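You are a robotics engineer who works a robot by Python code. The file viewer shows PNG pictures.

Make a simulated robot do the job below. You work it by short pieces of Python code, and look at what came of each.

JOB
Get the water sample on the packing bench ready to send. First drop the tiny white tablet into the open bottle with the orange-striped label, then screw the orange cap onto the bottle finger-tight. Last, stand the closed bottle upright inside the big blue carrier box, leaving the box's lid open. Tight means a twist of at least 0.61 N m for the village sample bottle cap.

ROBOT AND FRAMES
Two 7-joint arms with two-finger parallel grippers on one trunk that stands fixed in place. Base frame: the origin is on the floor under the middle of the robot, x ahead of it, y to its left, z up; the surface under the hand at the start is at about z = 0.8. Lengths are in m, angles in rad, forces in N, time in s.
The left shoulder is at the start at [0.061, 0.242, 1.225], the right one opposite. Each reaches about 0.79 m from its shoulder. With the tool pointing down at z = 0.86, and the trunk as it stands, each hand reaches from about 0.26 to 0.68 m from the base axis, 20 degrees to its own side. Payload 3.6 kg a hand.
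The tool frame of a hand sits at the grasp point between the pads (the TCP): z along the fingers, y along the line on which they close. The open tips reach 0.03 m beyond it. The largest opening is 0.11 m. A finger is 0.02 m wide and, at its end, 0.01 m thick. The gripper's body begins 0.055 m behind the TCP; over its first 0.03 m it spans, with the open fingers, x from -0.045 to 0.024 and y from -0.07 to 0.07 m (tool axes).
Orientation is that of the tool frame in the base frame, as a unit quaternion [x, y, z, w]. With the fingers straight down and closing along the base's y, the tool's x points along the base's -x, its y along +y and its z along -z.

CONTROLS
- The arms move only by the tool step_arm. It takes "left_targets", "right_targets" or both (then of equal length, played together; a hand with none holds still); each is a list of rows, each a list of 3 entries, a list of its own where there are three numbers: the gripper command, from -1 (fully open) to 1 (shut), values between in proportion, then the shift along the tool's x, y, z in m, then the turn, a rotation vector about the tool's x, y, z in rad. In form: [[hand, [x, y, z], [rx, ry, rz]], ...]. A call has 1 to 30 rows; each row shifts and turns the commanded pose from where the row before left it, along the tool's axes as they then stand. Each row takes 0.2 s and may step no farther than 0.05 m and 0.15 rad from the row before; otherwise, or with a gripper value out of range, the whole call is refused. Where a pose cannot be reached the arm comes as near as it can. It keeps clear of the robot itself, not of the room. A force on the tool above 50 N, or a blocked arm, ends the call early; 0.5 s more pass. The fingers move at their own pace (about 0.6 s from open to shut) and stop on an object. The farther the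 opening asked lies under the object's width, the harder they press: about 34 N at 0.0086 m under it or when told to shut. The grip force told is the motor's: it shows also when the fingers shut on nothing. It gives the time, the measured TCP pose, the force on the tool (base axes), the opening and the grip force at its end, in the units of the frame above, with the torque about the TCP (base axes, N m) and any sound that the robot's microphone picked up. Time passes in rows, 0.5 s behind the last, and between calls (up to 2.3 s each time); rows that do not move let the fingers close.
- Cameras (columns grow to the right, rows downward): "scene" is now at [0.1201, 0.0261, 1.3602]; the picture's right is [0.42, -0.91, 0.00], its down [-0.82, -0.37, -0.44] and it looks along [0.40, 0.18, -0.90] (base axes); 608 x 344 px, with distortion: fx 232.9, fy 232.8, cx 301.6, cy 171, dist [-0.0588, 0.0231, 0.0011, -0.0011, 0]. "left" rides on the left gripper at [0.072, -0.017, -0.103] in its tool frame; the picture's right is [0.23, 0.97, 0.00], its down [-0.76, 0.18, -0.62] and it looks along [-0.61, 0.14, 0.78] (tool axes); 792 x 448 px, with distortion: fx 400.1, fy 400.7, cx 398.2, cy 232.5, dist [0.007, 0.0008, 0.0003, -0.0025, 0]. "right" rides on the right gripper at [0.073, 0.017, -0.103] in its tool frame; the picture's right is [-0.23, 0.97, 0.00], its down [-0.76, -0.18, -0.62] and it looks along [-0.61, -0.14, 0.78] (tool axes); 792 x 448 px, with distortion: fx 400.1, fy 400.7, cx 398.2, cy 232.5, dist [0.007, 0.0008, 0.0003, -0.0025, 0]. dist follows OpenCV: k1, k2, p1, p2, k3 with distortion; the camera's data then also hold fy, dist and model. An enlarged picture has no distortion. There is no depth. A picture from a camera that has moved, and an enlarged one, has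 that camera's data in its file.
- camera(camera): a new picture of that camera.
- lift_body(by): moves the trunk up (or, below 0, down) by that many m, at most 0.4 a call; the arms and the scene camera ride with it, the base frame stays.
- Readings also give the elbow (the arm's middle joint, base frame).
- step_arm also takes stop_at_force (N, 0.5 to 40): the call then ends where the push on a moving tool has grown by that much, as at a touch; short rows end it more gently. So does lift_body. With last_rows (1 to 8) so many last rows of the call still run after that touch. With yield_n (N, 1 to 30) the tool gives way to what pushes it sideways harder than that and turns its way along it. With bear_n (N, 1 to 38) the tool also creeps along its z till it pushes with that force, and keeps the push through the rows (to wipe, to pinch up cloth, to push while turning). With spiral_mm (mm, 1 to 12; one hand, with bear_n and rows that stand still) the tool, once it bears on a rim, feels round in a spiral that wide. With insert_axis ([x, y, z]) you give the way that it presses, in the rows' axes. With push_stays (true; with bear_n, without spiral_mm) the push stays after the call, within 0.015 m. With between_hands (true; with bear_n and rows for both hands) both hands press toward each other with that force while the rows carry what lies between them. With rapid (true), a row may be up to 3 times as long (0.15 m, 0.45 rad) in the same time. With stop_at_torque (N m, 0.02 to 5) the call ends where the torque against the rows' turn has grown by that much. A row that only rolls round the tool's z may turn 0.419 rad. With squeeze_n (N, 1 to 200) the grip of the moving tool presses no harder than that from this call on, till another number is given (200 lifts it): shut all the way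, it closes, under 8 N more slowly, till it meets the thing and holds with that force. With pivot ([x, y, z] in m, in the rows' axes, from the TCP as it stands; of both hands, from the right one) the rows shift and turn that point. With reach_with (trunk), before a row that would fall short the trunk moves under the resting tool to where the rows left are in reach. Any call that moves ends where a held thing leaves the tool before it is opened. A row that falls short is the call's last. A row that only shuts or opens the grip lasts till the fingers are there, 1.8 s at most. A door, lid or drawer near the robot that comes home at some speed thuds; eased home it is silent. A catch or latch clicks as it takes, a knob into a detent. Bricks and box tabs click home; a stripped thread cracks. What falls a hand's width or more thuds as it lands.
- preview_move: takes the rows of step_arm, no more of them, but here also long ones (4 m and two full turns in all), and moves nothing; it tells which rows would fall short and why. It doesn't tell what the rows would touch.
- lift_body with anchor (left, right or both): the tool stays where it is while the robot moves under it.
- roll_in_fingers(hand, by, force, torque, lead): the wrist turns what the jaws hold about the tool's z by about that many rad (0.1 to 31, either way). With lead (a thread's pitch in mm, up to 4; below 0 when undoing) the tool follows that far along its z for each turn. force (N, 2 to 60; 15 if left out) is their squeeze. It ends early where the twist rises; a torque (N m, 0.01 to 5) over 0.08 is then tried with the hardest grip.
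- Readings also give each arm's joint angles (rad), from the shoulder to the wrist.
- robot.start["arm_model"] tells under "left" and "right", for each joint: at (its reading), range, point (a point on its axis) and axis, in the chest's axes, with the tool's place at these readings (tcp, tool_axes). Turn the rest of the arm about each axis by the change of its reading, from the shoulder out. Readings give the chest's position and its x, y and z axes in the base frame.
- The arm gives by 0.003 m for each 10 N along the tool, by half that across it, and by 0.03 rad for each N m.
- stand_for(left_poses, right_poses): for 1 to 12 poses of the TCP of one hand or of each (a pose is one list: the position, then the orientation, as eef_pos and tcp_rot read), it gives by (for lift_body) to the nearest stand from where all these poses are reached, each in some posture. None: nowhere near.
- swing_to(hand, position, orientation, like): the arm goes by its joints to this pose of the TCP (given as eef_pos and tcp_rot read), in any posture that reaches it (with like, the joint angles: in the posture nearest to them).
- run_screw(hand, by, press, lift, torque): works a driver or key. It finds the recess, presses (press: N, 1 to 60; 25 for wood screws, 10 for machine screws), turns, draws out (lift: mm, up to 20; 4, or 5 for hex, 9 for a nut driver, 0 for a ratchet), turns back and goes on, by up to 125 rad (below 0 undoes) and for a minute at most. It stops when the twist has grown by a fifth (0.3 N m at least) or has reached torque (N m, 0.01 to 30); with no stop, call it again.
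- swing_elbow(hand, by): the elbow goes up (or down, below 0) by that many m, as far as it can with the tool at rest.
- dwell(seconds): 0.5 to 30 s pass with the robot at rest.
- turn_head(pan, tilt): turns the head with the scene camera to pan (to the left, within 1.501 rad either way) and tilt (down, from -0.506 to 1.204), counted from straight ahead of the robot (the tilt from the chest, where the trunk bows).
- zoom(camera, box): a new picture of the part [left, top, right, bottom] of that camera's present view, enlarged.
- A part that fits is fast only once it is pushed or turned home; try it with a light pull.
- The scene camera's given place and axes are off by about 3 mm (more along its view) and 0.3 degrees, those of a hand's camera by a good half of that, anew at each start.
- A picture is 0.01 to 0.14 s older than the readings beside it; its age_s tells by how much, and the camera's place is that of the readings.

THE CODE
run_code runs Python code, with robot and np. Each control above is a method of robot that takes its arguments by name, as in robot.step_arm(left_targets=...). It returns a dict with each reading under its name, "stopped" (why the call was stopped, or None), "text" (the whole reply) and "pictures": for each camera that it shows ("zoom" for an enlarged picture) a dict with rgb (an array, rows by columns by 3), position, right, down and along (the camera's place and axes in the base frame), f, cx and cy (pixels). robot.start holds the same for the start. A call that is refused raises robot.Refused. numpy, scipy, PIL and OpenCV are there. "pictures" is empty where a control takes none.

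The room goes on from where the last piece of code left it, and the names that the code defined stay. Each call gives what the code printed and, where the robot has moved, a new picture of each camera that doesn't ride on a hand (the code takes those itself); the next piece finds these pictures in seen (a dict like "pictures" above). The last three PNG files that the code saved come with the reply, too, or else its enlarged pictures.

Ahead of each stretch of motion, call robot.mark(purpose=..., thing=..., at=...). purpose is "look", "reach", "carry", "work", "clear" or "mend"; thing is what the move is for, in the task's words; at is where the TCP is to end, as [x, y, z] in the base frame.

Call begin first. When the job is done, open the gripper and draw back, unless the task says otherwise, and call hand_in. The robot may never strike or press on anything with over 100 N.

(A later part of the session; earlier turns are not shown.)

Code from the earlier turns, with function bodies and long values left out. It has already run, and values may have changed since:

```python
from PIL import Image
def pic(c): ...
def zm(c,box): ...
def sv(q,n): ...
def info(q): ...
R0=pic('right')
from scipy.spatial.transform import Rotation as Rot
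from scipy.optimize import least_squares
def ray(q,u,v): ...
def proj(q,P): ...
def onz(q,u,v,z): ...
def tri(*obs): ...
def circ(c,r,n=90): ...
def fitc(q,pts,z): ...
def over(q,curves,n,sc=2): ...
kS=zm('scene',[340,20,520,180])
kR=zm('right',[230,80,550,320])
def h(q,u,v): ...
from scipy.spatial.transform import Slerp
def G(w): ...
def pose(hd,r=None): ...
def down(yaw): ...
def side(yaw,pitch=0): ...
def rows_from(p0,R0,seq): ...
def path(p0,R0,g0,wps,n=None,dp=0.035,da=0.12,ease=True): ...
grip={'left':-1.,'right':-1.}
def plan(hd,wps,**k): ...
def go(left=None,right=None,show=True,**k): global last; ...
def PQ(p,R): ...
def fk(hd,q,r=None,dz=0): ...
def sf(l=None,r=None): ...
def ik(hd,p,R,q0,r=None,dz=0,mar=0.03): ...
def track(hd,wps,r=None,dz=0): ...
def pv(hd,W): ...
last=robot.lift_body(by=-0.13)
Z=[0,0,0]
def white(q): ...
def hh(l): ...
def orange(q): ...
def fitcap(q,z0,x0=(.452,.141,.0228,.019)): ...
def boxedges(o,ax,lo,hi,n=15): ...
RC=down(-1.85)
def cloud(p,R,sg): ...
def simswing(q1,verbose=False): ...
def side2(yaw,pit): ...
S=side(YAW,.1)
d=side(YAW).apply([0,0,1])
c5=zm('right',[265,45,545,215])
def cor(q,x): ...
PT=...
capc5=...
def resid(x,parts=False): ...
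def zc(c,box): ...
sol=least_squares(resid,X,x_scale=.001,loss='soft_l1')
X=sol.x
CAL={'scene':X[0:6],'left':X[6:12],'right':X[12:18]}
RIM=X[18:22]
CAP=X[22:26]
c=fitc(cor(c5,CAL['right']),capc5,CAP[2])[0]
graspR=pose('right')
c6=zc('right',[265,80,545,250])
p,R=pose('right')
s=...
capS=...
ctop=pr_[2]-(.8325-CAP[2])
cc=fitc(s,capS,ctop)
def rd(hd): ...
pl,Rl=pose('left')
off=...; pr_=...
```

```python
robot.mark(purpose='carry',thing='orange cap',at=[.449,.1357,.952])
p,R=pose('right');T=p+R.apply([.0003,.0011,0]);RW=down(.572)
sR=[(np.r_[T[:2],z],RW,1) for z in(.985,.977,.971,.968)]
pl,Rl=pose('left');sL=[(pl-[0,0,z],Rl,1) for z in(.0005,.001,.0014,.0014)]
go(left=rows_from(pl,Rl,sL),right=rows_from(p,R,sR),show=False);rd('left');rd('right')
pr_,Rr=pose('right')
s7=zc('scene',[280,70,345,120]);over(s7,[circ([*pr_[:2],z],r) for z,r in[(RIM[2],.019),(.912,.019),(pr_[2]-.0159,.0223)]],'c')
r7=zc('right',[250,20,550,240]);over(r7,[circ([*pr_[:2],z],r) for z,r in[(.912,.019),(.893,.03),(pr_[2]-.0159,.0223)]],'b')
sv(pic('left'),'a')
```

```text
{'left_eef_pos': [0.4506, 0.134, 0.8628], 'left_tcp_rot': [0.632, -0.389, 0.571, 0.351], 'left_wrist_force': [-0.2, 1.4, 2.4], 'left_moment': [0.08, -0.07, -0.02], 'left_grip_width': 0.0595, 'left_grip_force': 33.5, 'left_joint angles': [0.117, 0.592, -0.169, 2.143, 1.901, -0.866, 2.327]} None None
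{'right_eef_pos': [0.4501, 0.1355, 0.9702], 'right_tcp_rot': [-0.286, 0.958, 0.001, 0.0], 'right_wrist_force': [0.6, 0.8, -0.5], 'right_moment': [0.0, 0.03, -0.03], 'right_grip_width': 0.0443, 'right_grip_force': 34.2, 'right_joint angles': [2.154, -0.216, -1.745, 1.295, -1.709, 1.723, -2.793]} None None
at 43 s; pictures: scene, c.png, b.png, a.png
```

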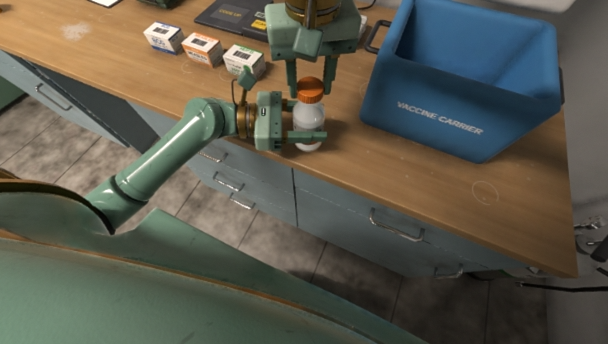

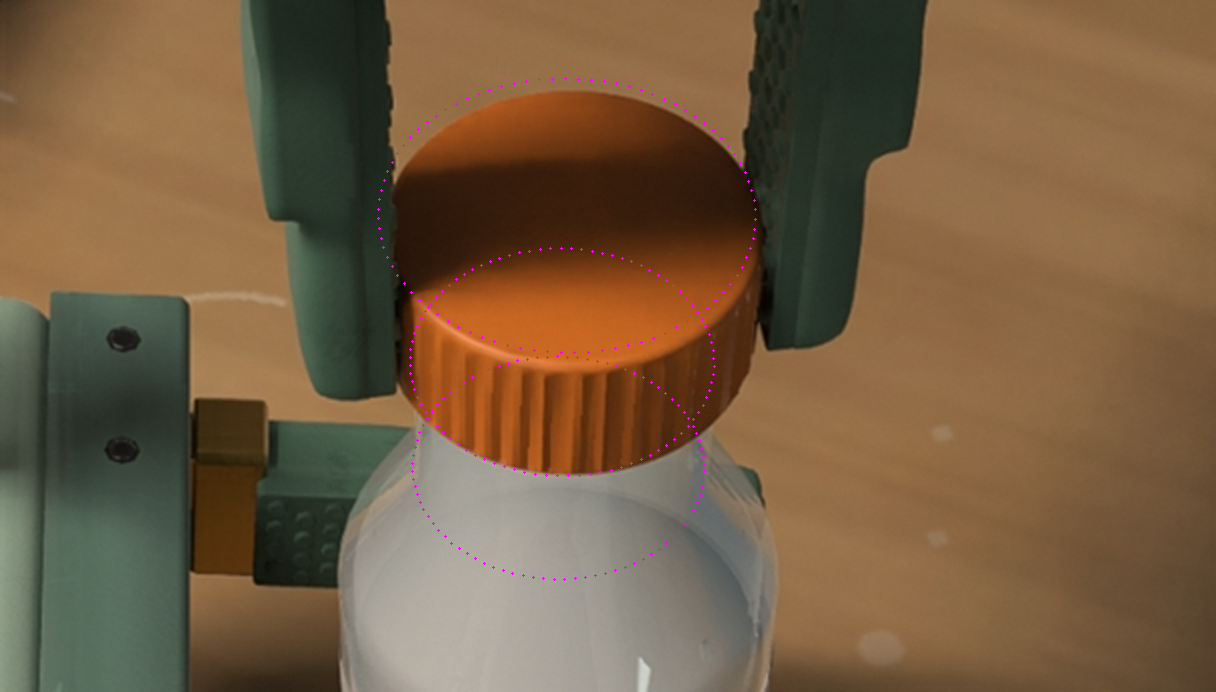

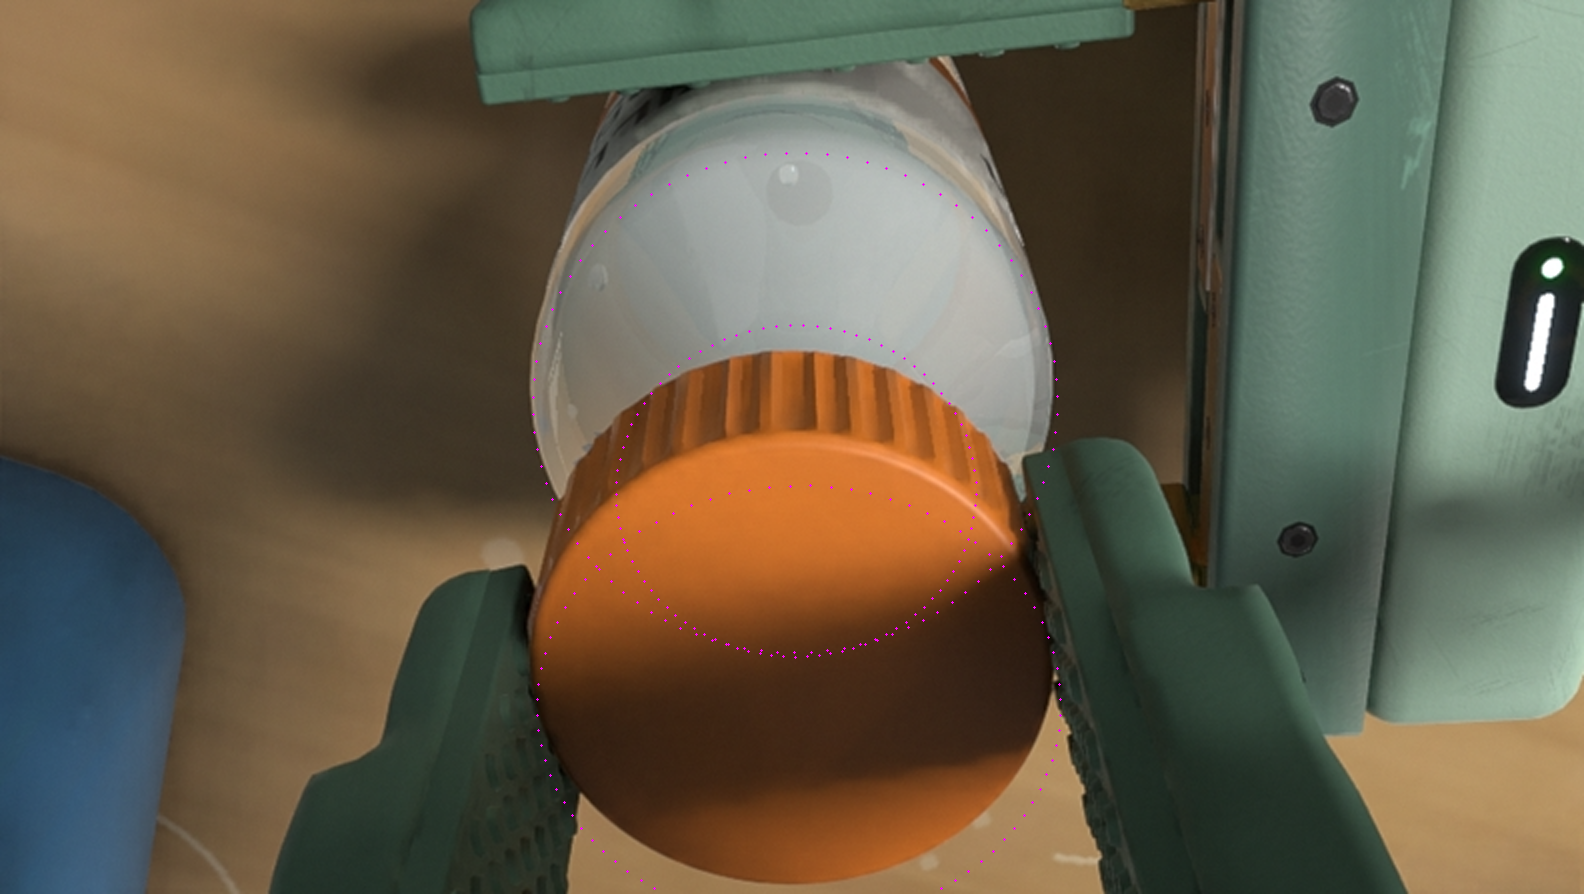

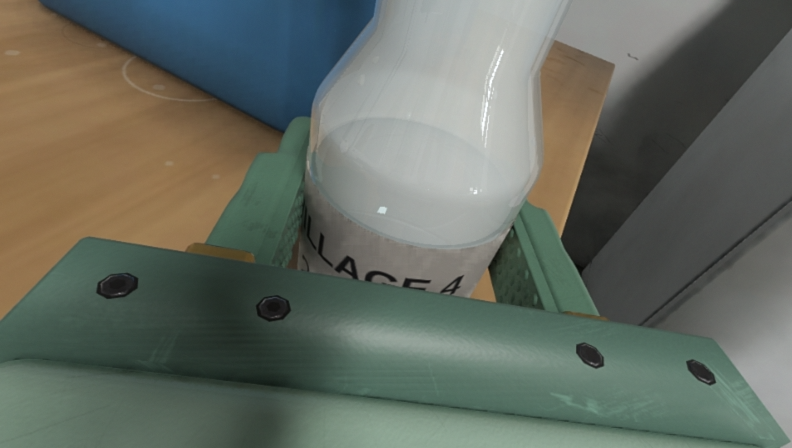

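```python
r=robot.camera(camera='right');print(r['text'],r.keys())
q=r['pictures']['right'];p,R=pose('right');print(R.inv().apply(q['position']-p),R.inv().apply(q['along']),R.inv().apply(q['right']))
p0,R0_=pose('right',robot.start);print(R0_.inv().apply(R0['position']-p0),R0_.inv().apply(R0['along']),R0_.inv().apply(R0['right']))
print(graspR[1].inv().apply(c6['position']-graspR[0]),graspR[1].inv().apply(c6['along']),R.inv().apply(r7['position']-p),R.inv().apply(r7['along']))
def nrm(q,u,v): return (u-q['cx'])/q['f'],(v-q['cy'])/q['f']
print('c6',nrm(c6,383,122),nrm(c6,383,413),nrm(c6,383,69),nrm(c6,212,268),nrm(c6,553,268))
print('r7',nrm(*h(r7,795,432)),nrm(*h(r7,795,884)),nrm(*h(r7,795,351)),nrm(*h(r7,531,660)),nrm(*h(r7,1054,660)))
capr7=hh([(531,660),(560,545),(660,460),(795,432),(930,465),(1025,555),(1054,660),(1020,770),(920,855),(795,884),(660,852),(562,765)])
caps7=hh([(391,225),(420,155),(490,107),(577,90),(670,109),(740,160),(762,225),(735,295),(660,350),(570,368),(480,348),(412,293)])
for z in(.95,.952,.954): print(z,fitc(r7,capr7,z),fitc(s7,caps7,z))
print(pose('left')[0][:2]-off)
```

```text
taken dict_keys(['stopped', 'text', 'taken', 'pictures'])
[ 0.0742  0.0168 -0.1022] [-0.6072 -0.1461  0.7809] [-0.2278  0.9737  0.0051]
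[ 0.0722  0.0152 -0.105 ] [-0.6077 -0.1412  0.7815] [-0.2279  0.9736 -0.0014]
[ 0.0728  0.0177 -0.1018] [-0.6094 -0.1403  0.7804] [ 0.0764  0.0166 -0.1002] [-0.6093 -0.1434  0.7798]
c6 (0.005694220366328177, -0.2647812470342602) (0.005694220366328177, 0.011388440732656354) (0.005694220366328177, -0.31508019360349243) (-0.15659106007402485, -0.12622188478694124) (0.16703046407895986, -0.12622188478694124)
r7 (0.007302405498281773, -0.2650343642611684) (0.007302405498281773, 0.012334315169366731) (0.007302405498281773, -0.31473981345115365) (-0.1547005400098184, -0.1251227295041728) (0.16623711340206185, -0.1251227295041728)
0.95 (array([0.4484, 0.1343, 0.0228]), np.float64(0.00024410503625617308)) (array([0.4529, 0.1353, 0.0225]), np.float64(0.0005981259169092201))
0.952 (array([0.4473, 0.1338, 0.0224]), np.float64(0.0002400512450459434)) (array([0.4509, 0.1345, 0.0223]), np.float64(0.0005937633425387792))
0.954 (array([0.4461, 0.1334, 0.022 ]), np.float64(0.00023599745378784578)) (array([0.4489, 0.1337, 0.0221]), np.float64(0.0005894007682816366))
[0.4499 0.1355]
at 43 s; pictures: none, as the robot has not moved
```

```python
rows=[[1,[0,.0006,.002],Z]]+[[1,[0,0,.0016],Z]]*14
go(right=rows,stop_at_force=4)
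s7=zc('scene',[280,70,345,120]);over(s7,[],'c')
r7=zc('right',[250,20,550,240]);over(r7,[],'b',1)
sv(pic('left'),'a')
```

```text
t: 45.9
left_eef_pos: [0.4503, 0.1338, 0.8629]
left_tcp_rot: [0.632, -0.39, 0.571, 0.35]
left_wrist_force: [-1.9, -1.2, -1.4]
left_moment: [0.03, -0.1, 0.02]
left_grip_width: 0.0595
left_grip_force: 34.2
left_joint angles: [0.117, 0.593, -0.169, 2.145, 1.899, -0.866, 2.327]
left_elbow: [0.1017, 0.4117, 0.831]
right_eef_pos: [0.4489, 0.1365, 0.9527]
right_tcp_rot: [-0.286, 0.958, 0.0, 0.001]
right_wrist_force: [1.4, 0.7, 1.6]
right_moment: [0.0, 0.0, -0.02]
right_grip_width: 0.0443
right_grip_force: 33.8
right_joint angles: [2.124, -0.22, -1.761, 1.304, -1.721, 1.693, -2.77]
right_elbow: [0.391, -0.1465, 1.1806]
right joints allow a turn about the tool's z of: [6.109, -0.175]
trunk travel left (down, up): [-0.21, 0.553]
chest position: [0.0863, 0.0007, 1.0962]
chest axes: [[0.9708, 0.0, -0.2398], [0.0, 1.0, -0.0002], [0.2398, 0.0002, 0.9708]]
head pan, tilt: [0.429, 1.112]
stopped in row 13 (right hand): the force on the tool changed by as much as was asked; the commanded pose now lies on the row's line, as far along as the tool got
at 46 s; pictures: scene, c.png, b.png, a.png
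```

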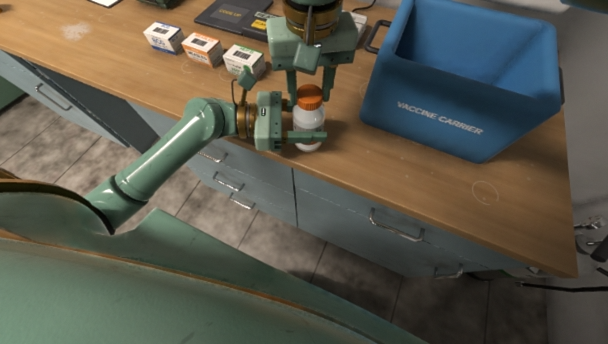

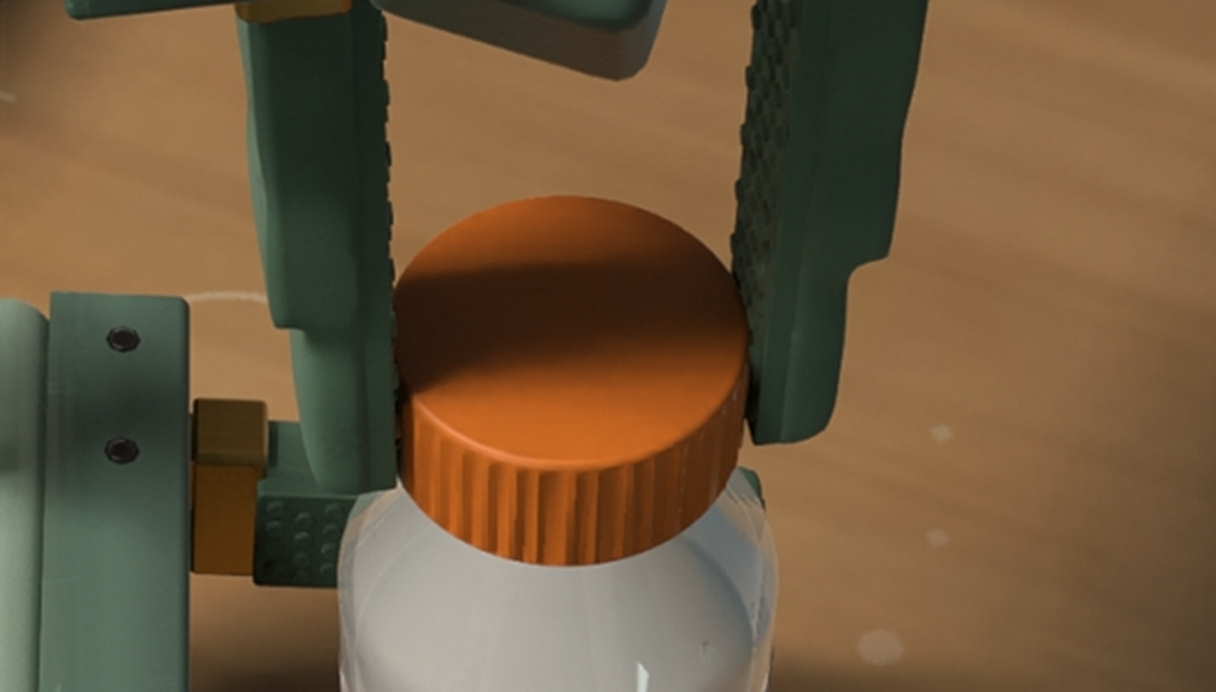

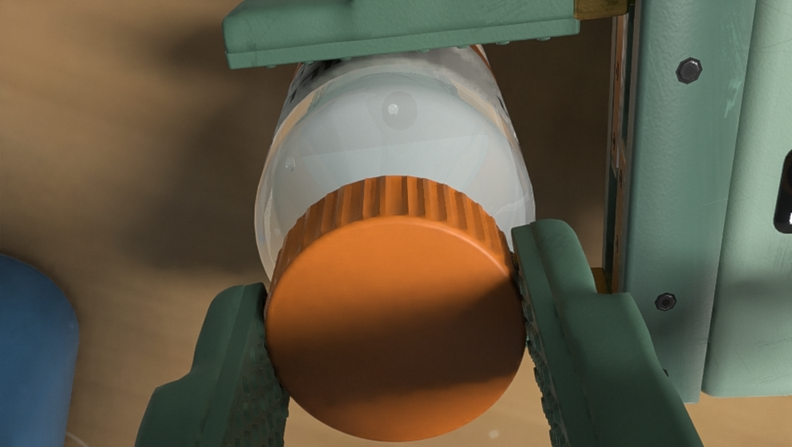

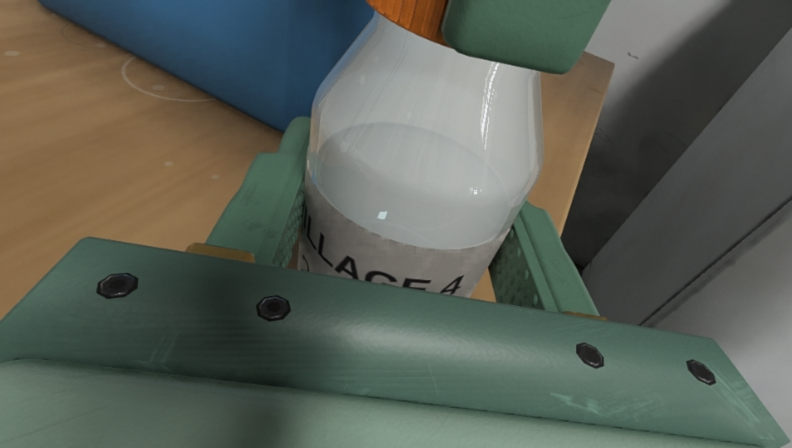

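```python
robot.mark(purpose='work',thing='orange cap',at=[.449,.1365,.95])
st=[.12,.22]+[.28]*11+[.22,.17,.14]+[.12]*14
print(sum(st))
rows=[[1,Z,[0,0,a]] for a in st]
print(robot.preview_move(right_targets=rows)['text'])
Rstart=pose('right')[1]
go(right=rows,bear_n=5,stop_at_torque=.3)
s7=zc('scene',[230,30,390,160]);over(s7,[],'c')
r7=zc('right',[250,20,550,240]);over(r7,[],'b',1)
sv(pic('left'),'a')
```

```text
5.63
every row is in reach
t: 50.6
left_eef_pos: [0.4504, 0.1341, 0.8617]
left_tcp_rot: [0.633, -0.388, 0.572, 0.349]
left_wrist_force: [-0.9, -0.1, -0.7]
left_moment: [0.05, -0.02, 0.51]
left_grip_width: 0.0595
left_grip_force: 34.2
left_joint angles: [0.115, 0.593, -0.168, 2.145, 1.901, -0.862, 2.325]
left_elbow: [0.1009, 0.4111, 0.8311]
right_eef_pos: [0.4484, 0.1372, 0.9495]
right_tcp_rot: [0.946, -0.325, 0.003, 0.001]
right_wrist_force: [1.4, 0.1, 0.2]
right_moment: [0.02, -0.02, -0.54]
right_grip_width: 0.0443
right_grip_force: 34.1
right_joint angles: [1.984, -0.209, -1.607, 1.306, -1.993, 1.878, 1.571]
right_elbow: [0.4019, -0.1489, 1.1444]
right joints allow a turn about the tool's z of: [1.745, -4.538]
trunk travel left (down, up): [-0.21, 0.553]
chest position: [0.0864, 0.0009, 1.0962]
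chest axes: [[0.9708, 0.0, -0.2398], [0.0, 1.0, -0.0004], [0.2398, 0.0003, 0.9708]]
head pan, tilt: [0.429, 1.112]
stopped in row 21 (right hand): the torque grew by the amount asked; the commanded pose is now the measured one
at 51 s; pictures: scene, c.png, b.png, a.png
```

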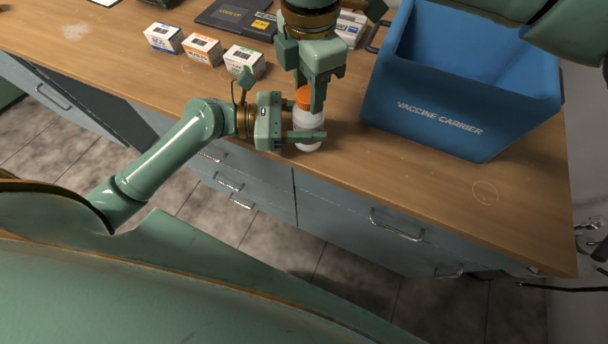

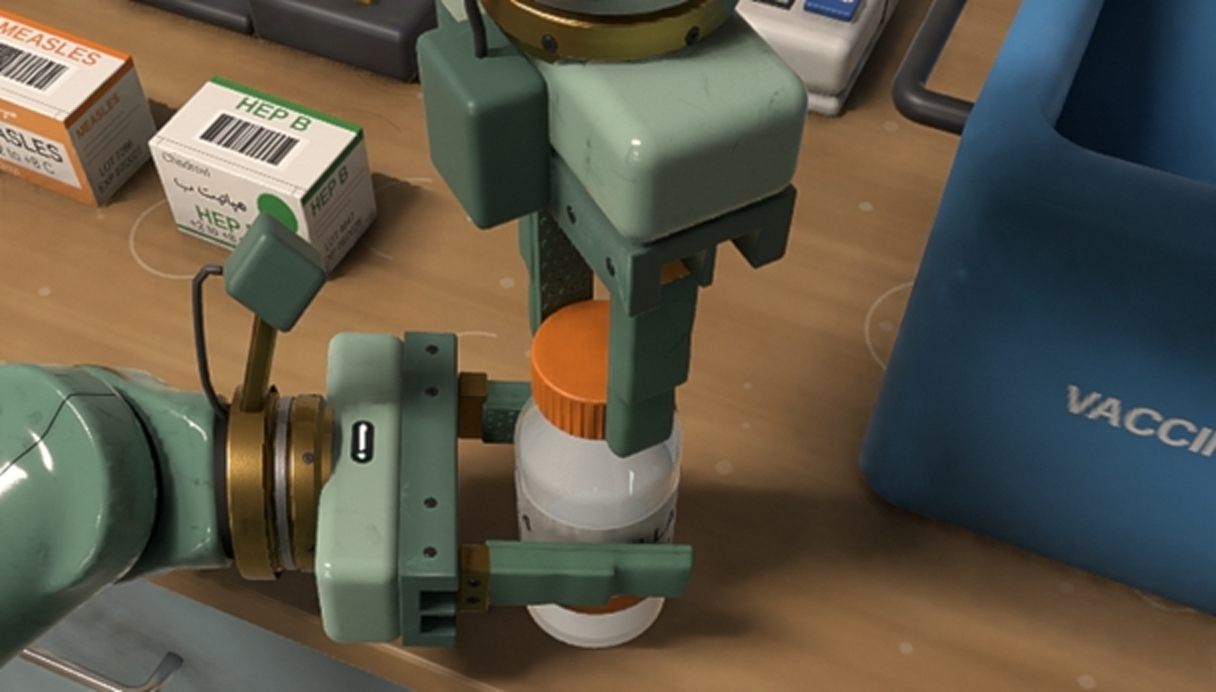

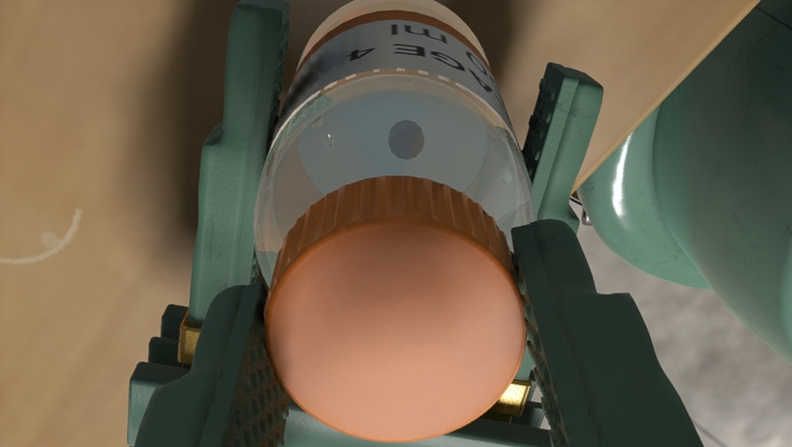

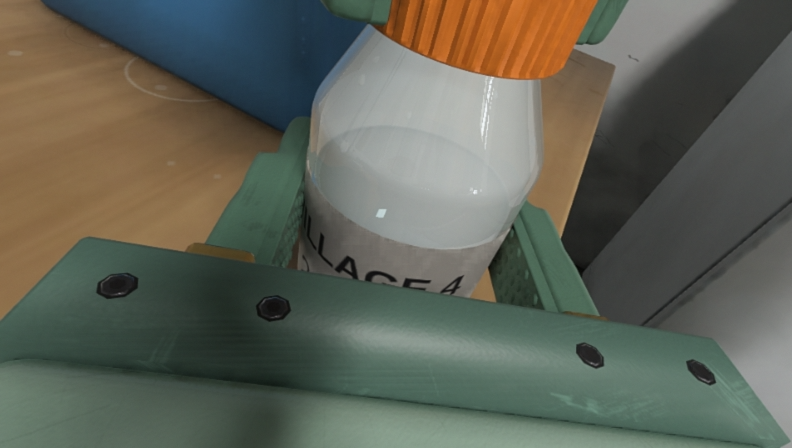

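```python
def yawof(): 
    x=pose('right')[1].apply([1,0,0]);return float(np.arctan2(-x[1],-x[0]))
print(yawof())
go(right=[[1,Z,[0,0,.015]]]*4,show=False);rd('left');rd('right');print(yawof())
```

```text
2.479754853511451
{'left_eef_pos': [0.4506, 0.134, 0.8614], 'left_tcp_rot': [0.628, -0.396, 0.567, 0.357], 'left_wrist_force': [-0.5, 0.6, -3.5], 'left_moment': [0.01, -0.05, -0.12], 'left_grip_width': 0.0595, 'left_grip_force': 34.4, 'left_joint angles': [0.127, 0.6, -0.173, 2.131, 1.937, -0.885, 2.311]} None None
{'right_eef_pos': [0.4487, 0.137, 0.9492], 'right_tcp_rot': [0.941, -0.337, 0.001, 0.001], 'right_wrist_force': [1.1, 1.2, 1.0], 'right_moment': [0.06, 0.0, 0.14], 'right_grip_width': 0.0443, 'right_grip_force': 33.7, 'right_joint angles': [1.983, -0.209, -1.607, 1.304, -1.997, 1.88, 1.595]} None None
2.4537965386809093
at 52 s; pictures: scene
```

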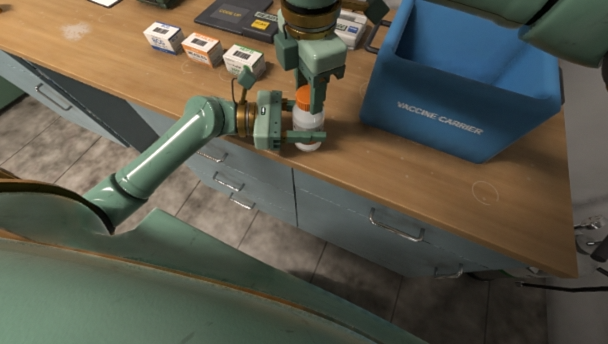

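```python
La=pic('left')
go(right=[[1,Z,[0,0,.015]]]*3+[[1,Z,[0,0,.009]]]*22,stop_at_torque=.6,show=False);rd('left');rd('right');print(yawof())
Lb=pic('left');Image.fromarray(np.hstack([La['rgb'][:320,260:600],Lb['rgb'][:320,260:600]])).resize((1360,640)).save('a.png')
r7=zc('right',[250,20,550,240]);over(r7,[],'b',1)
```

```text
{'left_eef_pos': [0.4488, 0.1339, 0.8623], 'left_tcp_rot': [0.628, -0.396, 0.564, 0.362], 'left_wrist_force': [-0.2, -0.1, -3.8], 'left_moment': [-0.05, 0.03, 0.01], 'left_grip_width': 0.0595, 'left_grip_force': 34.2, 'left_joint angles': [0.133, 0.604, -0.178, 2.129, 1.946, -0.888, 2.316]} stopped in row 12 (right hand): the torque grew by the amount asked; the commanded pose is now the measured one None
{'right_eef_pos': [0.4489, 0.1369, 0.9503], 'right_tcp_rot': [0.924, -0.381, -0.001, 0.004], 'right_wrist_force': [0.1, -0.1, 1.6], 'right_moment': [0.0, 0.0, -0.04], 'right_grip_width': 0.0443, 'right_grip_force': 33.9, 'right_joint angles': [1.979, -0.209, -1.602, 1.299, -1.998, 1.894, 1.679]} stopped in row 12 (right hand): the torque grew by the amount asked; the commanded pose is now the measured one None
2.3594038771739725
at 57 s; pictures: scene, a.png, b.png
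```

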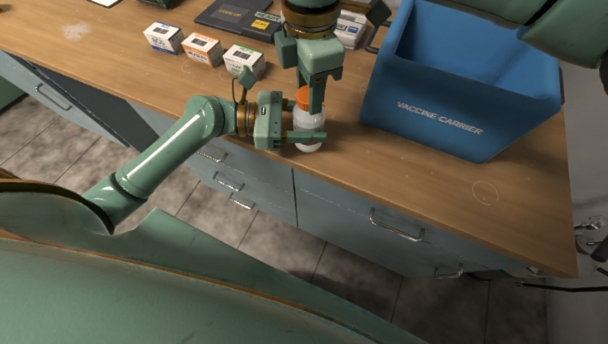

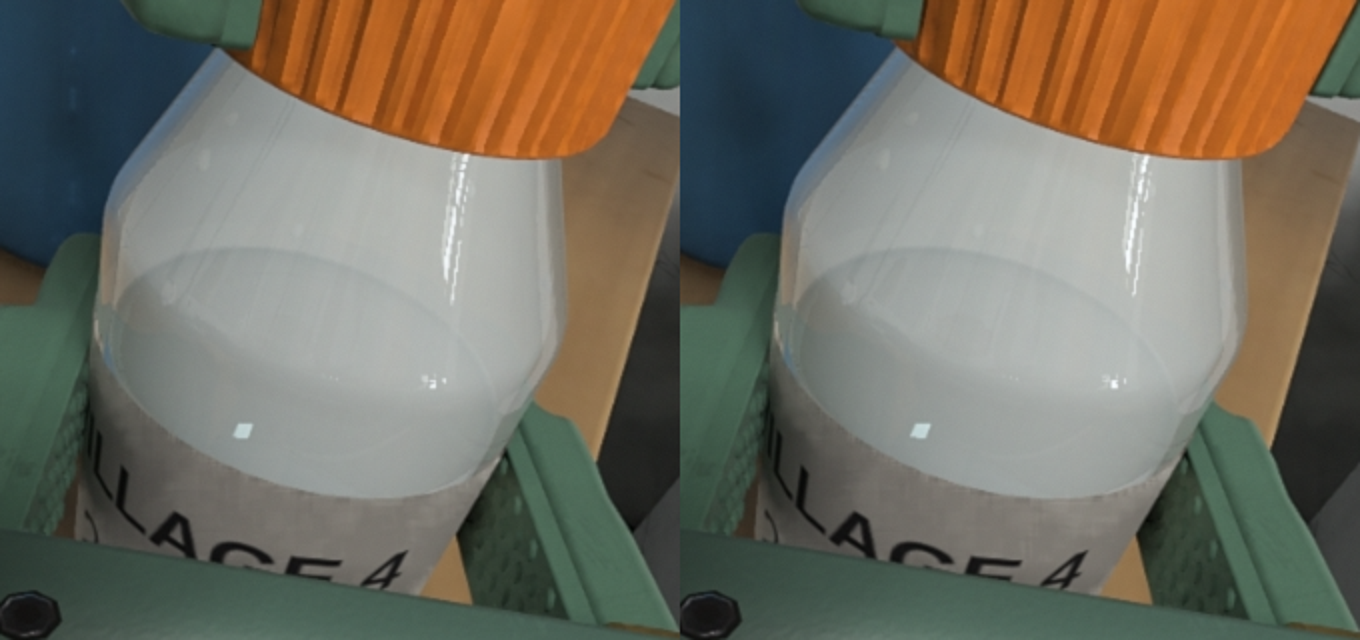

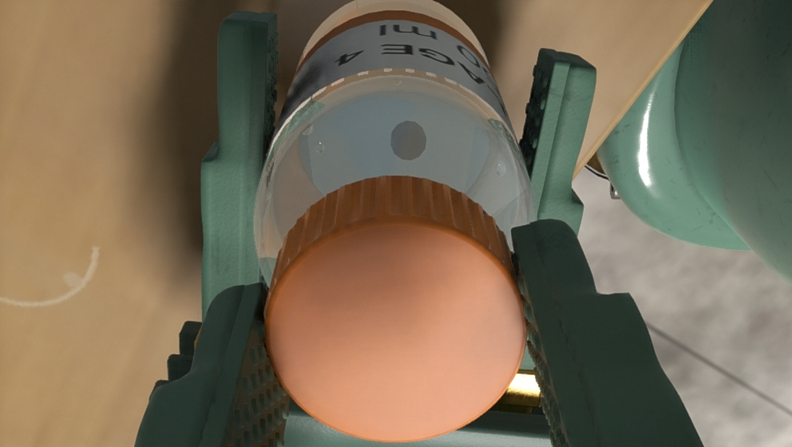

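```python
go(right=[[1,Z,[0,0,a]] for a in(.02,.02,.015,.01,.008)]+[[1,Z,Z]]);print(yawof())
Lc=pic('left');Image.fromarray(np.hstack([Lb['rgb'][:320,260:600],Lc['rgb'][:320,260:600]])).resize((1360,640)).save('a.png')
```

```text
t: 57.8
left_eef_pos: [0.4488, 0.1337, 0.8624]
left_tcp_rot: [0.624, -0.4, 0.562, 0.367]
left_wrist_force: [0.3, 0.2, -3.6]
left_moment: [-0.02, -0.03, -0.76]
left_grip_width: 0.0595
left_grip_force: 34.2
left_joint angles: [0.143, 0.607, -0.182, 2.119, 1.977, -0.908, 2.302]
left_elbow: [0.1102, 0.417, 0.8317]
right_eef_pos: [0.4488, 0.1369, 0.9503]
right_tcp_rot: [0.917, -0.399, 0.0, 0.005]
right_wrist_force: [0.1, -1.4, 2.0]
right_moment: [-0.02, 0.02, 0.87]
right_grip_width: 0.0443
right_grip_force: 33.9
right_joint angles: [1.977, -0.211, -1.6, 1.299, -2.004, 1.897, 1.716]
right_elbow: [0.4026, -0.1461, 1.1417]
right joints allow a turn about the tool's z of: [1.571, -4.712]
trunk travel left (down, up): [-0.21, 0.553]
chest position: [0.0866, 0.0007, 1.0963]
chest axes: [[0.9708, -0.0001, -0.2399], [0.0, 1.0, -0.0002], [0.2399, 0.0002, 0.9708]]
head pan, tilt: [0.429, 1.112]
2.320798071607474
at 58 s; pictures: scene, a.png
```

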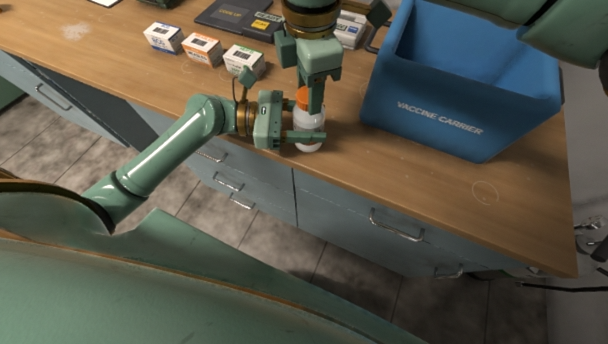

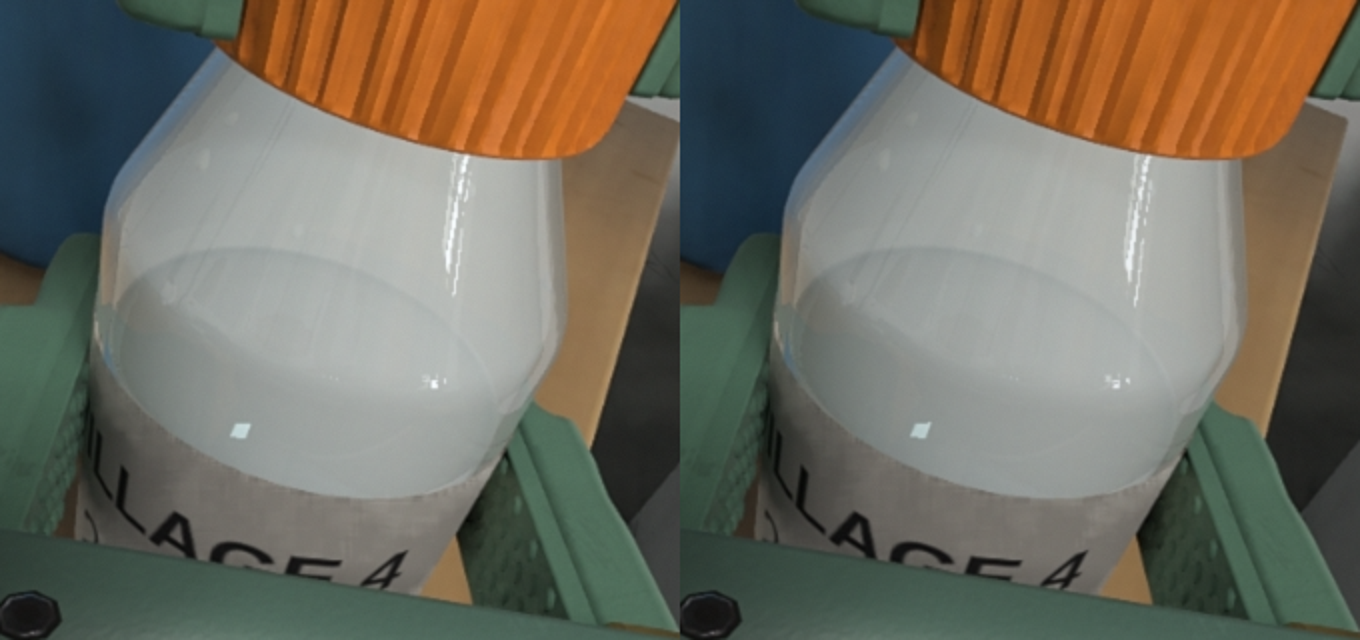

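```python
kSc=cor(kS,CAL['scene']);kRc=cor(kR,CAL['right'])
print('floor',tri(h(kSc,724,380),h(kRc,620,637)))
for uv in[(945,155),(1000,75),(1045,5)]:
    o,dd=ray(*h(kSc,*uv));print('lid',o+dd*(-.235-o[1])/dd[1])
k2=zc('scene',[340,0,590,175])
E=np.eye(3);cur=[boxedges(np.zeros(3),E,[.548,-.237,.8],[.80,.052,.97],40),boxedges(np.zeros(3),E,[.573,-.212,.817],[.775,.027,.97],40)]
over(k2,cur,'a');over(kRc,cur,'b')
for x in(.635,.65,.665):
    pv('right',[([.45,.12,1.08],pose('right')[1]),([.50,.0,1.15],pose('right')[1]),([x-.01,-.11,1.15],pose('right')[1]),([x,-.11,1.08],pose('right')[1]),([x,-.11,.96],pose('right')[1])])
Rr=pose('right')[1]
track('right',[([.45,.12,1.08],Rr),([.50,.0,1.15],Rr),([.635,-.11,1.15],Rr),([.65,-.11,.96],Rr)])
```

```text
floor (array([ 0.7631, -0.2036,  0.8257]), [0.0002, 0.0002])
lid [ 0.8194 -0.235   0.9747]
lid [ 0.8387 -0.235   1.0119]
lid [ 0.8579 -0.235   1.0399]
every row is in reach
every row is in reach
right hand would fall short: row 3 (row 3: the arm is stretched; short by 0.005 m and 0.0 rad; another posture of the arm reaches the last pose; with reach_with the robot looks for a place from which the rows are in reach)
[0.45 0.12 1.08] [ 2.25 -0.19 -1.52  1.18 -1.89  2.12  1.5 ] 0.0 elbow [ 0.3775 -0.154   1.2207]
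[0.5  0.   1.15] [ 2.39  0.1  -1.6   1.22 -1.85  2.26  1.17] 0.0 elbow [ 0.3682 -0.2438  1.2627]
[ 0.635 -0.11   1.15 ] [ 2.32 -0.05 -1.96  0.39 -1.94  2.44  0.31] 0.0002 elbow [ 0.3816 -0.1982  1.2337]
[ 0.65 -0.11  0.96] [ 1.99  0.19 -1.74  0.91 -1.98  1.93  0.9 ] 0.0 elbow [ 0.4131 -0.2734  1.1424]
at 58 s; pictures: scene, a.png, b.png
```

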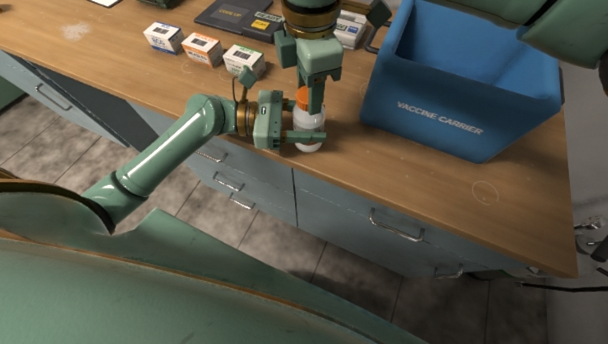

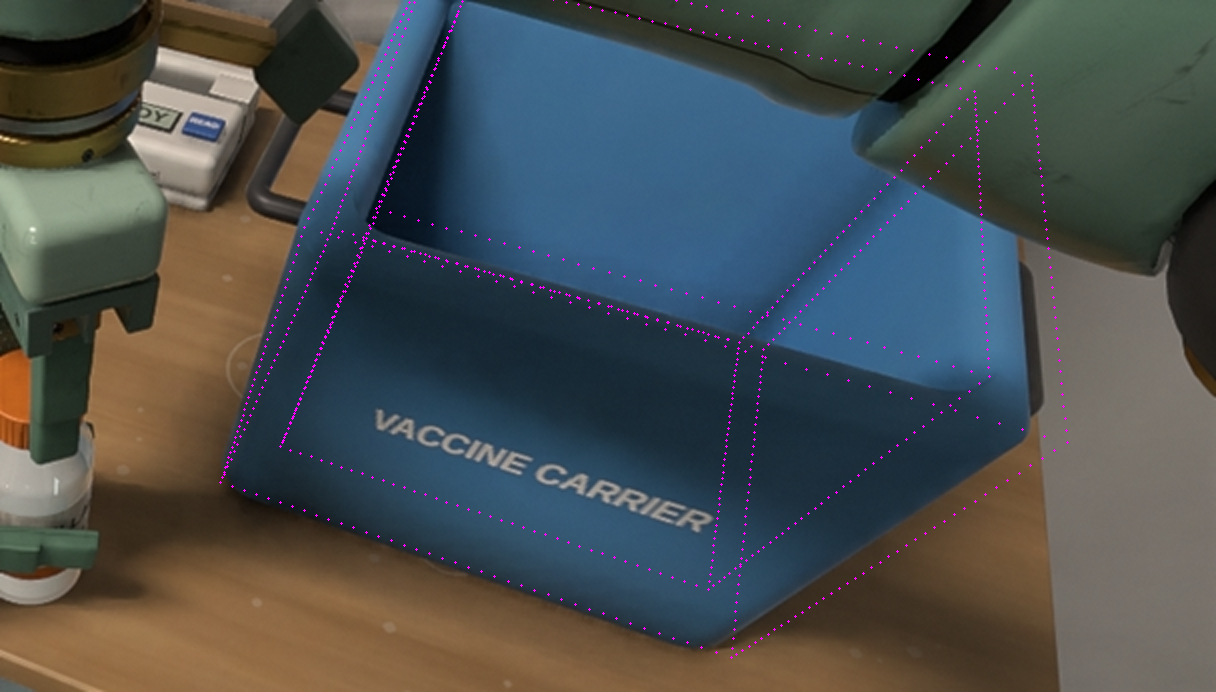

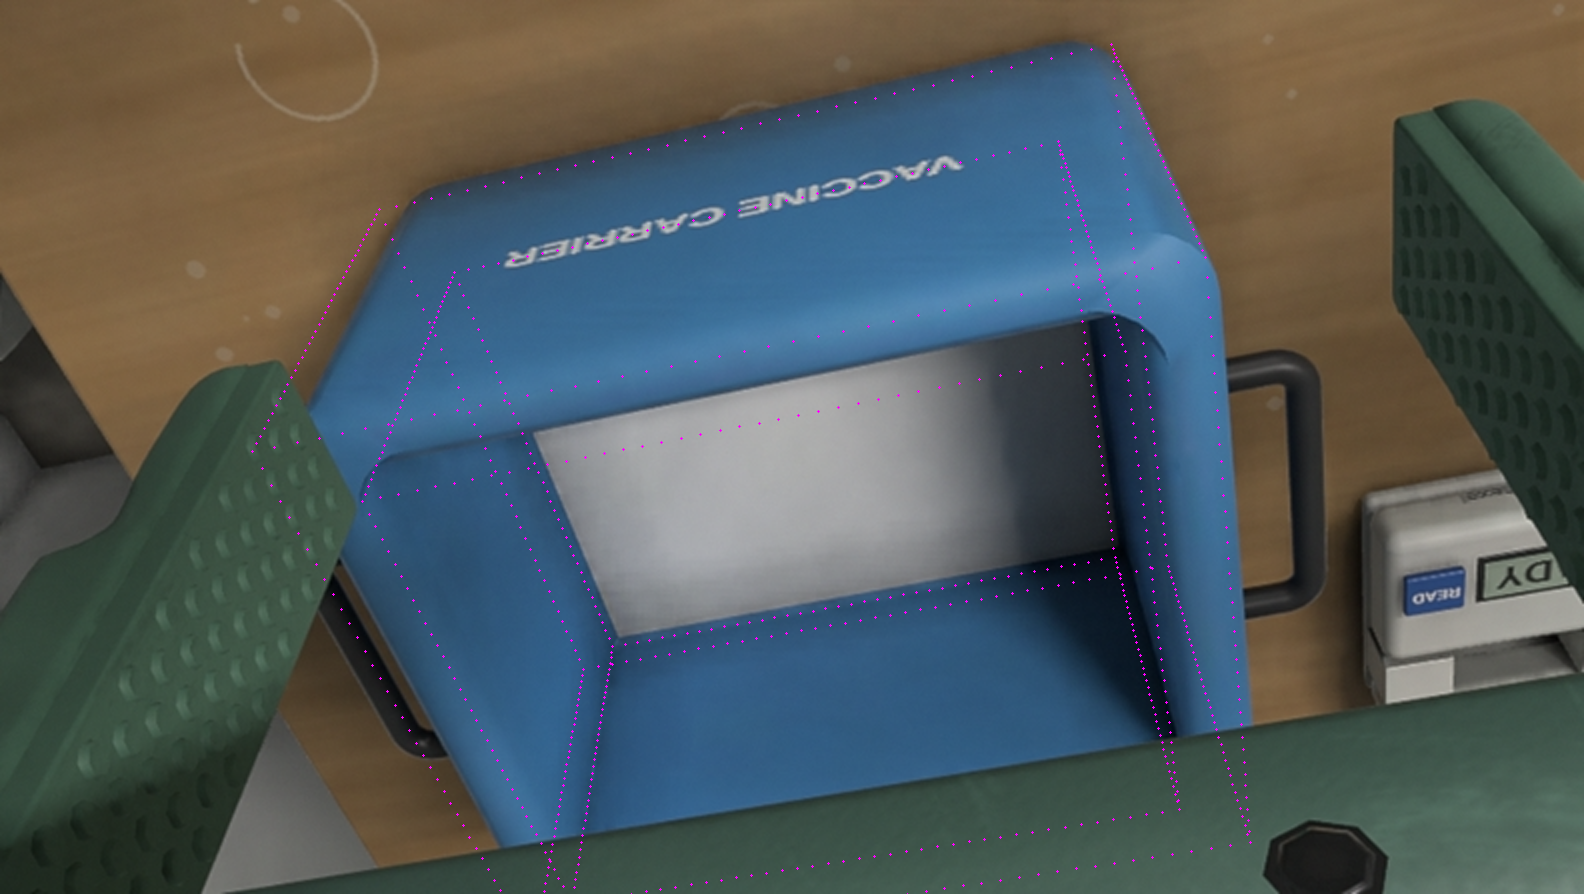

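```python
pl,Rl=pose('left');Lend=pl-.11*d+[0,0,.04]
robot.mark(purpose='clear',thing='closed bottle',at=list(Lend))
go(left=[[G(.095),Z,Z]],show=False);rd('left');rd('right')
pl,Rl=pose('left');p,R=pose('right');Rr=down(yawof())
sR=path(p,R,1,[(p+[0,-.004,.07],Rr,1),([.478,.06,1.14],Rr,1),([.55,-.04,1.147],Rr,1),([.622,-.108,1.14],Rr,1),([.642,-.11,1.07],Rr,1),([.645,-.11,.992],Rr,1)],dp=.028)
sL=path(pl,Rl,grip['left'],[(Lend,Rl,G(.10))],n=8);sL+=[sL[-1]]*(len(sR)-len(sL))
rl=rows_from(pl,Rl,sL);rr=rows_from(p,R,sR)
t=robot.preview_move(left_targets=rl,right_targets=rr)['text'];print(t,len(rr))
if 'every' in t and last['left_grip_width']>.085:
    robot.mark(purpose='carry',thing='closed bottle',at=[.645,-.11,.972])
    go(left=rl,right=rr)
    sv(pic('right'),'a');k=zc('scene',[340,0,590,175]);over(k,[],'b')
```

```text
{'left_eef_pos': [0.4493, 0.1343, 0.8625], 'left_tcp_rot': [0.627, -0.395, 0.565, 0.363], 'left_wrist_force': [0.2, -0.3, 0.2], 'left_mean force': [0.1, 0.17, -1.16], 'left_moment': [0.03, 0.02, 0.02], 'left_grip_width': 0.0954, 'left_grip_force': 0.1, 'left_joint angles': [0.134, 0.604, -0.178, 2.126, 1.953, -0.89, 2.311]} None None
{'right_eef_pos': [0.4485, 0.1374, 0.9502], 'right_tcp_rot': [0.909, -0.416, -0.001, 0.004], 'right_wrist_force': [-0.5, 0.4, -1.4], 'right_mean force': [-0.38, -0.08, -0.06], 'right_moment': [0.06, -0.07, -0.01], 'right_grip_width': 0.0443, 'right_grip_force': 33.7, 'right_joint angles': [1.976, -0.211, -1.599, 1.297, -2.007, 1.899, 1.752]} None None
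every row is in reach 23
t: 63.9
left_eef_pos: [0.3992, 0.2308, 0.9031]
left_tcp_rot: [0.628, -0.395, 0.564, 0.362]
left_wrist_force: [-0.5, -0.6, 0.2]
left_moment: [0.04, -0.01, -0.02]
left_grip_width: 0.0984
left_grip_force: 0.0
left_joint angles: [-0.197, 0.775, 0.255, 2.236, 2.367, -1.03, 2.208]
left_elbow: [0.0364, 0.4625, 0.8858]
right_eef_pos: [0.6451, -0.1117, 0.9933]
right_tcp_rot: [0.909, -0.417, 0.001, -0.001]
right_wrist_force: [0.6, 0.1, -1.6]
right_moment: [-0.02, 0.01, 0.02]
right_grip_width: 0.0443
right_grip_force: 34.2
right_joint angles: [2.075, 0.209, -1.785, 0.948, -1.902, 1.939, 0.942]
right_elbow: [0.4055, -0.2823, 1.168]
left joints allow a turn about the tool's z of: [5.236, -1.396]
right joints allow a turn about the tool's z of: [2.094, -3.84]
trunk travel left (down, up): [-0.21, 0.553]
chest position: [0.0865, 0.0006, 1.0968]
chest axes: [[0.9709, 0.0, -0.2395], [0.0, 1.0, -0.0001], [0.2395, 0.0001, 0.9709]]
head pan, tilt: [0.429, 1.112]
at 64 s; pictures: scene, a.png, b.png
```

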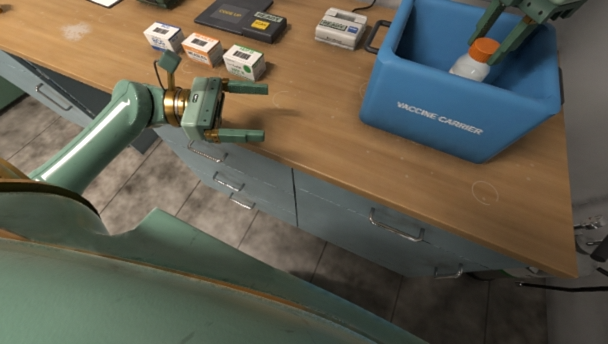

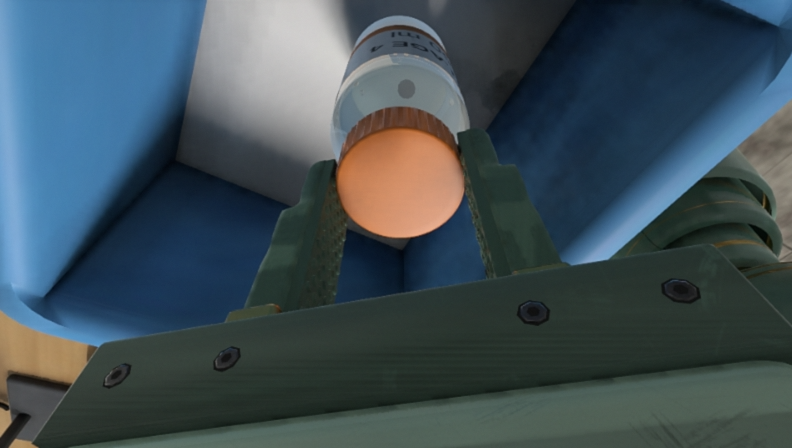

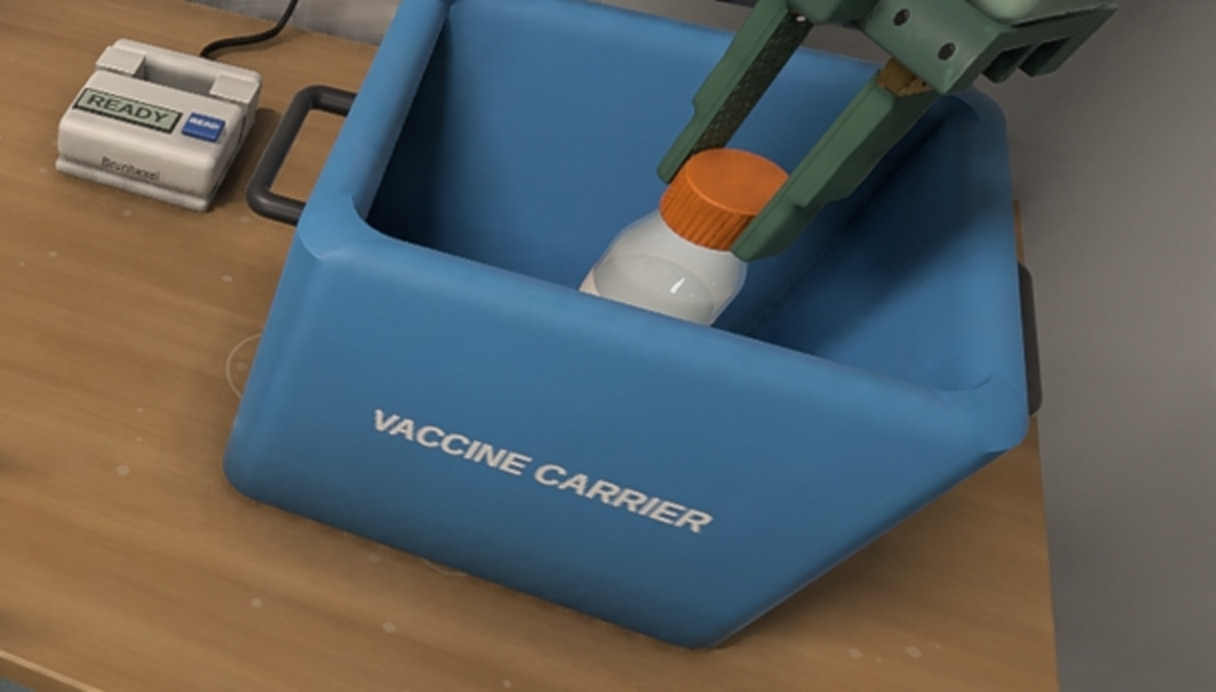

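```python
go(right=[[1,[0,0,.003],Z]]*3+[[1,[0,0,.002],Z]]*18,stop_at_force=3)
sv(pic('right'),'a')
```

```text
t: 66.2
left_eef_pos: [0.3991, 0.2309, 0.9031]
left_tcp_rot: [0.628, -0.395, 0.564, 0.362]
left_wrist_force: [0.2, -0.1, -0.5]
left_moment: [-0.01, 0.01, 0.02]
left_grip_width: 0.0984
left_grip_force: 0.0
left_joint angles: [-0.197, 0.777, 0.257, 2.238, 2.367, -1.028, 2.21]
left_elbow: [0.0417, 0.4652, 0.8833]
right_eef_pos: [0.6441, -0.1103, 0.9751]
right_tcp_rot: [0.909, -0.417, 0.001, -0.001]
right_wrist_force: [0.6, 0.7, -0.5]
right_moment: [0.0, 0.01, 0.03]
right_grip_width: 0.0443
right_grip_force: 33.7
right_joint angles: [2.03, 0.225, -1.747, 0.976, -1.951, 1.927, 0.969]
right_elbow: [0.409, -0.2809, 1.1554]
right joints allow a turn about the tool's z of: [2.094, -4.014]
trunk travel left (down, up): [-0.21, 0.553]
chest position: [0.0867, 0.0007, 1.096]
chest axes: [[0.9707, 0.0, -0.2402], [0.0, 1.0, -0.0002], [0.2402, 0.0002, 0.9707]]
head pan, tilt: [0.429, 1.112]
stopped in row 9 (right hand): the force on the tool changed by as much as was asked; the commanded pose now lies on the row's line, as far along as the tool got
at 66 s; pictures: scene, a.png
```

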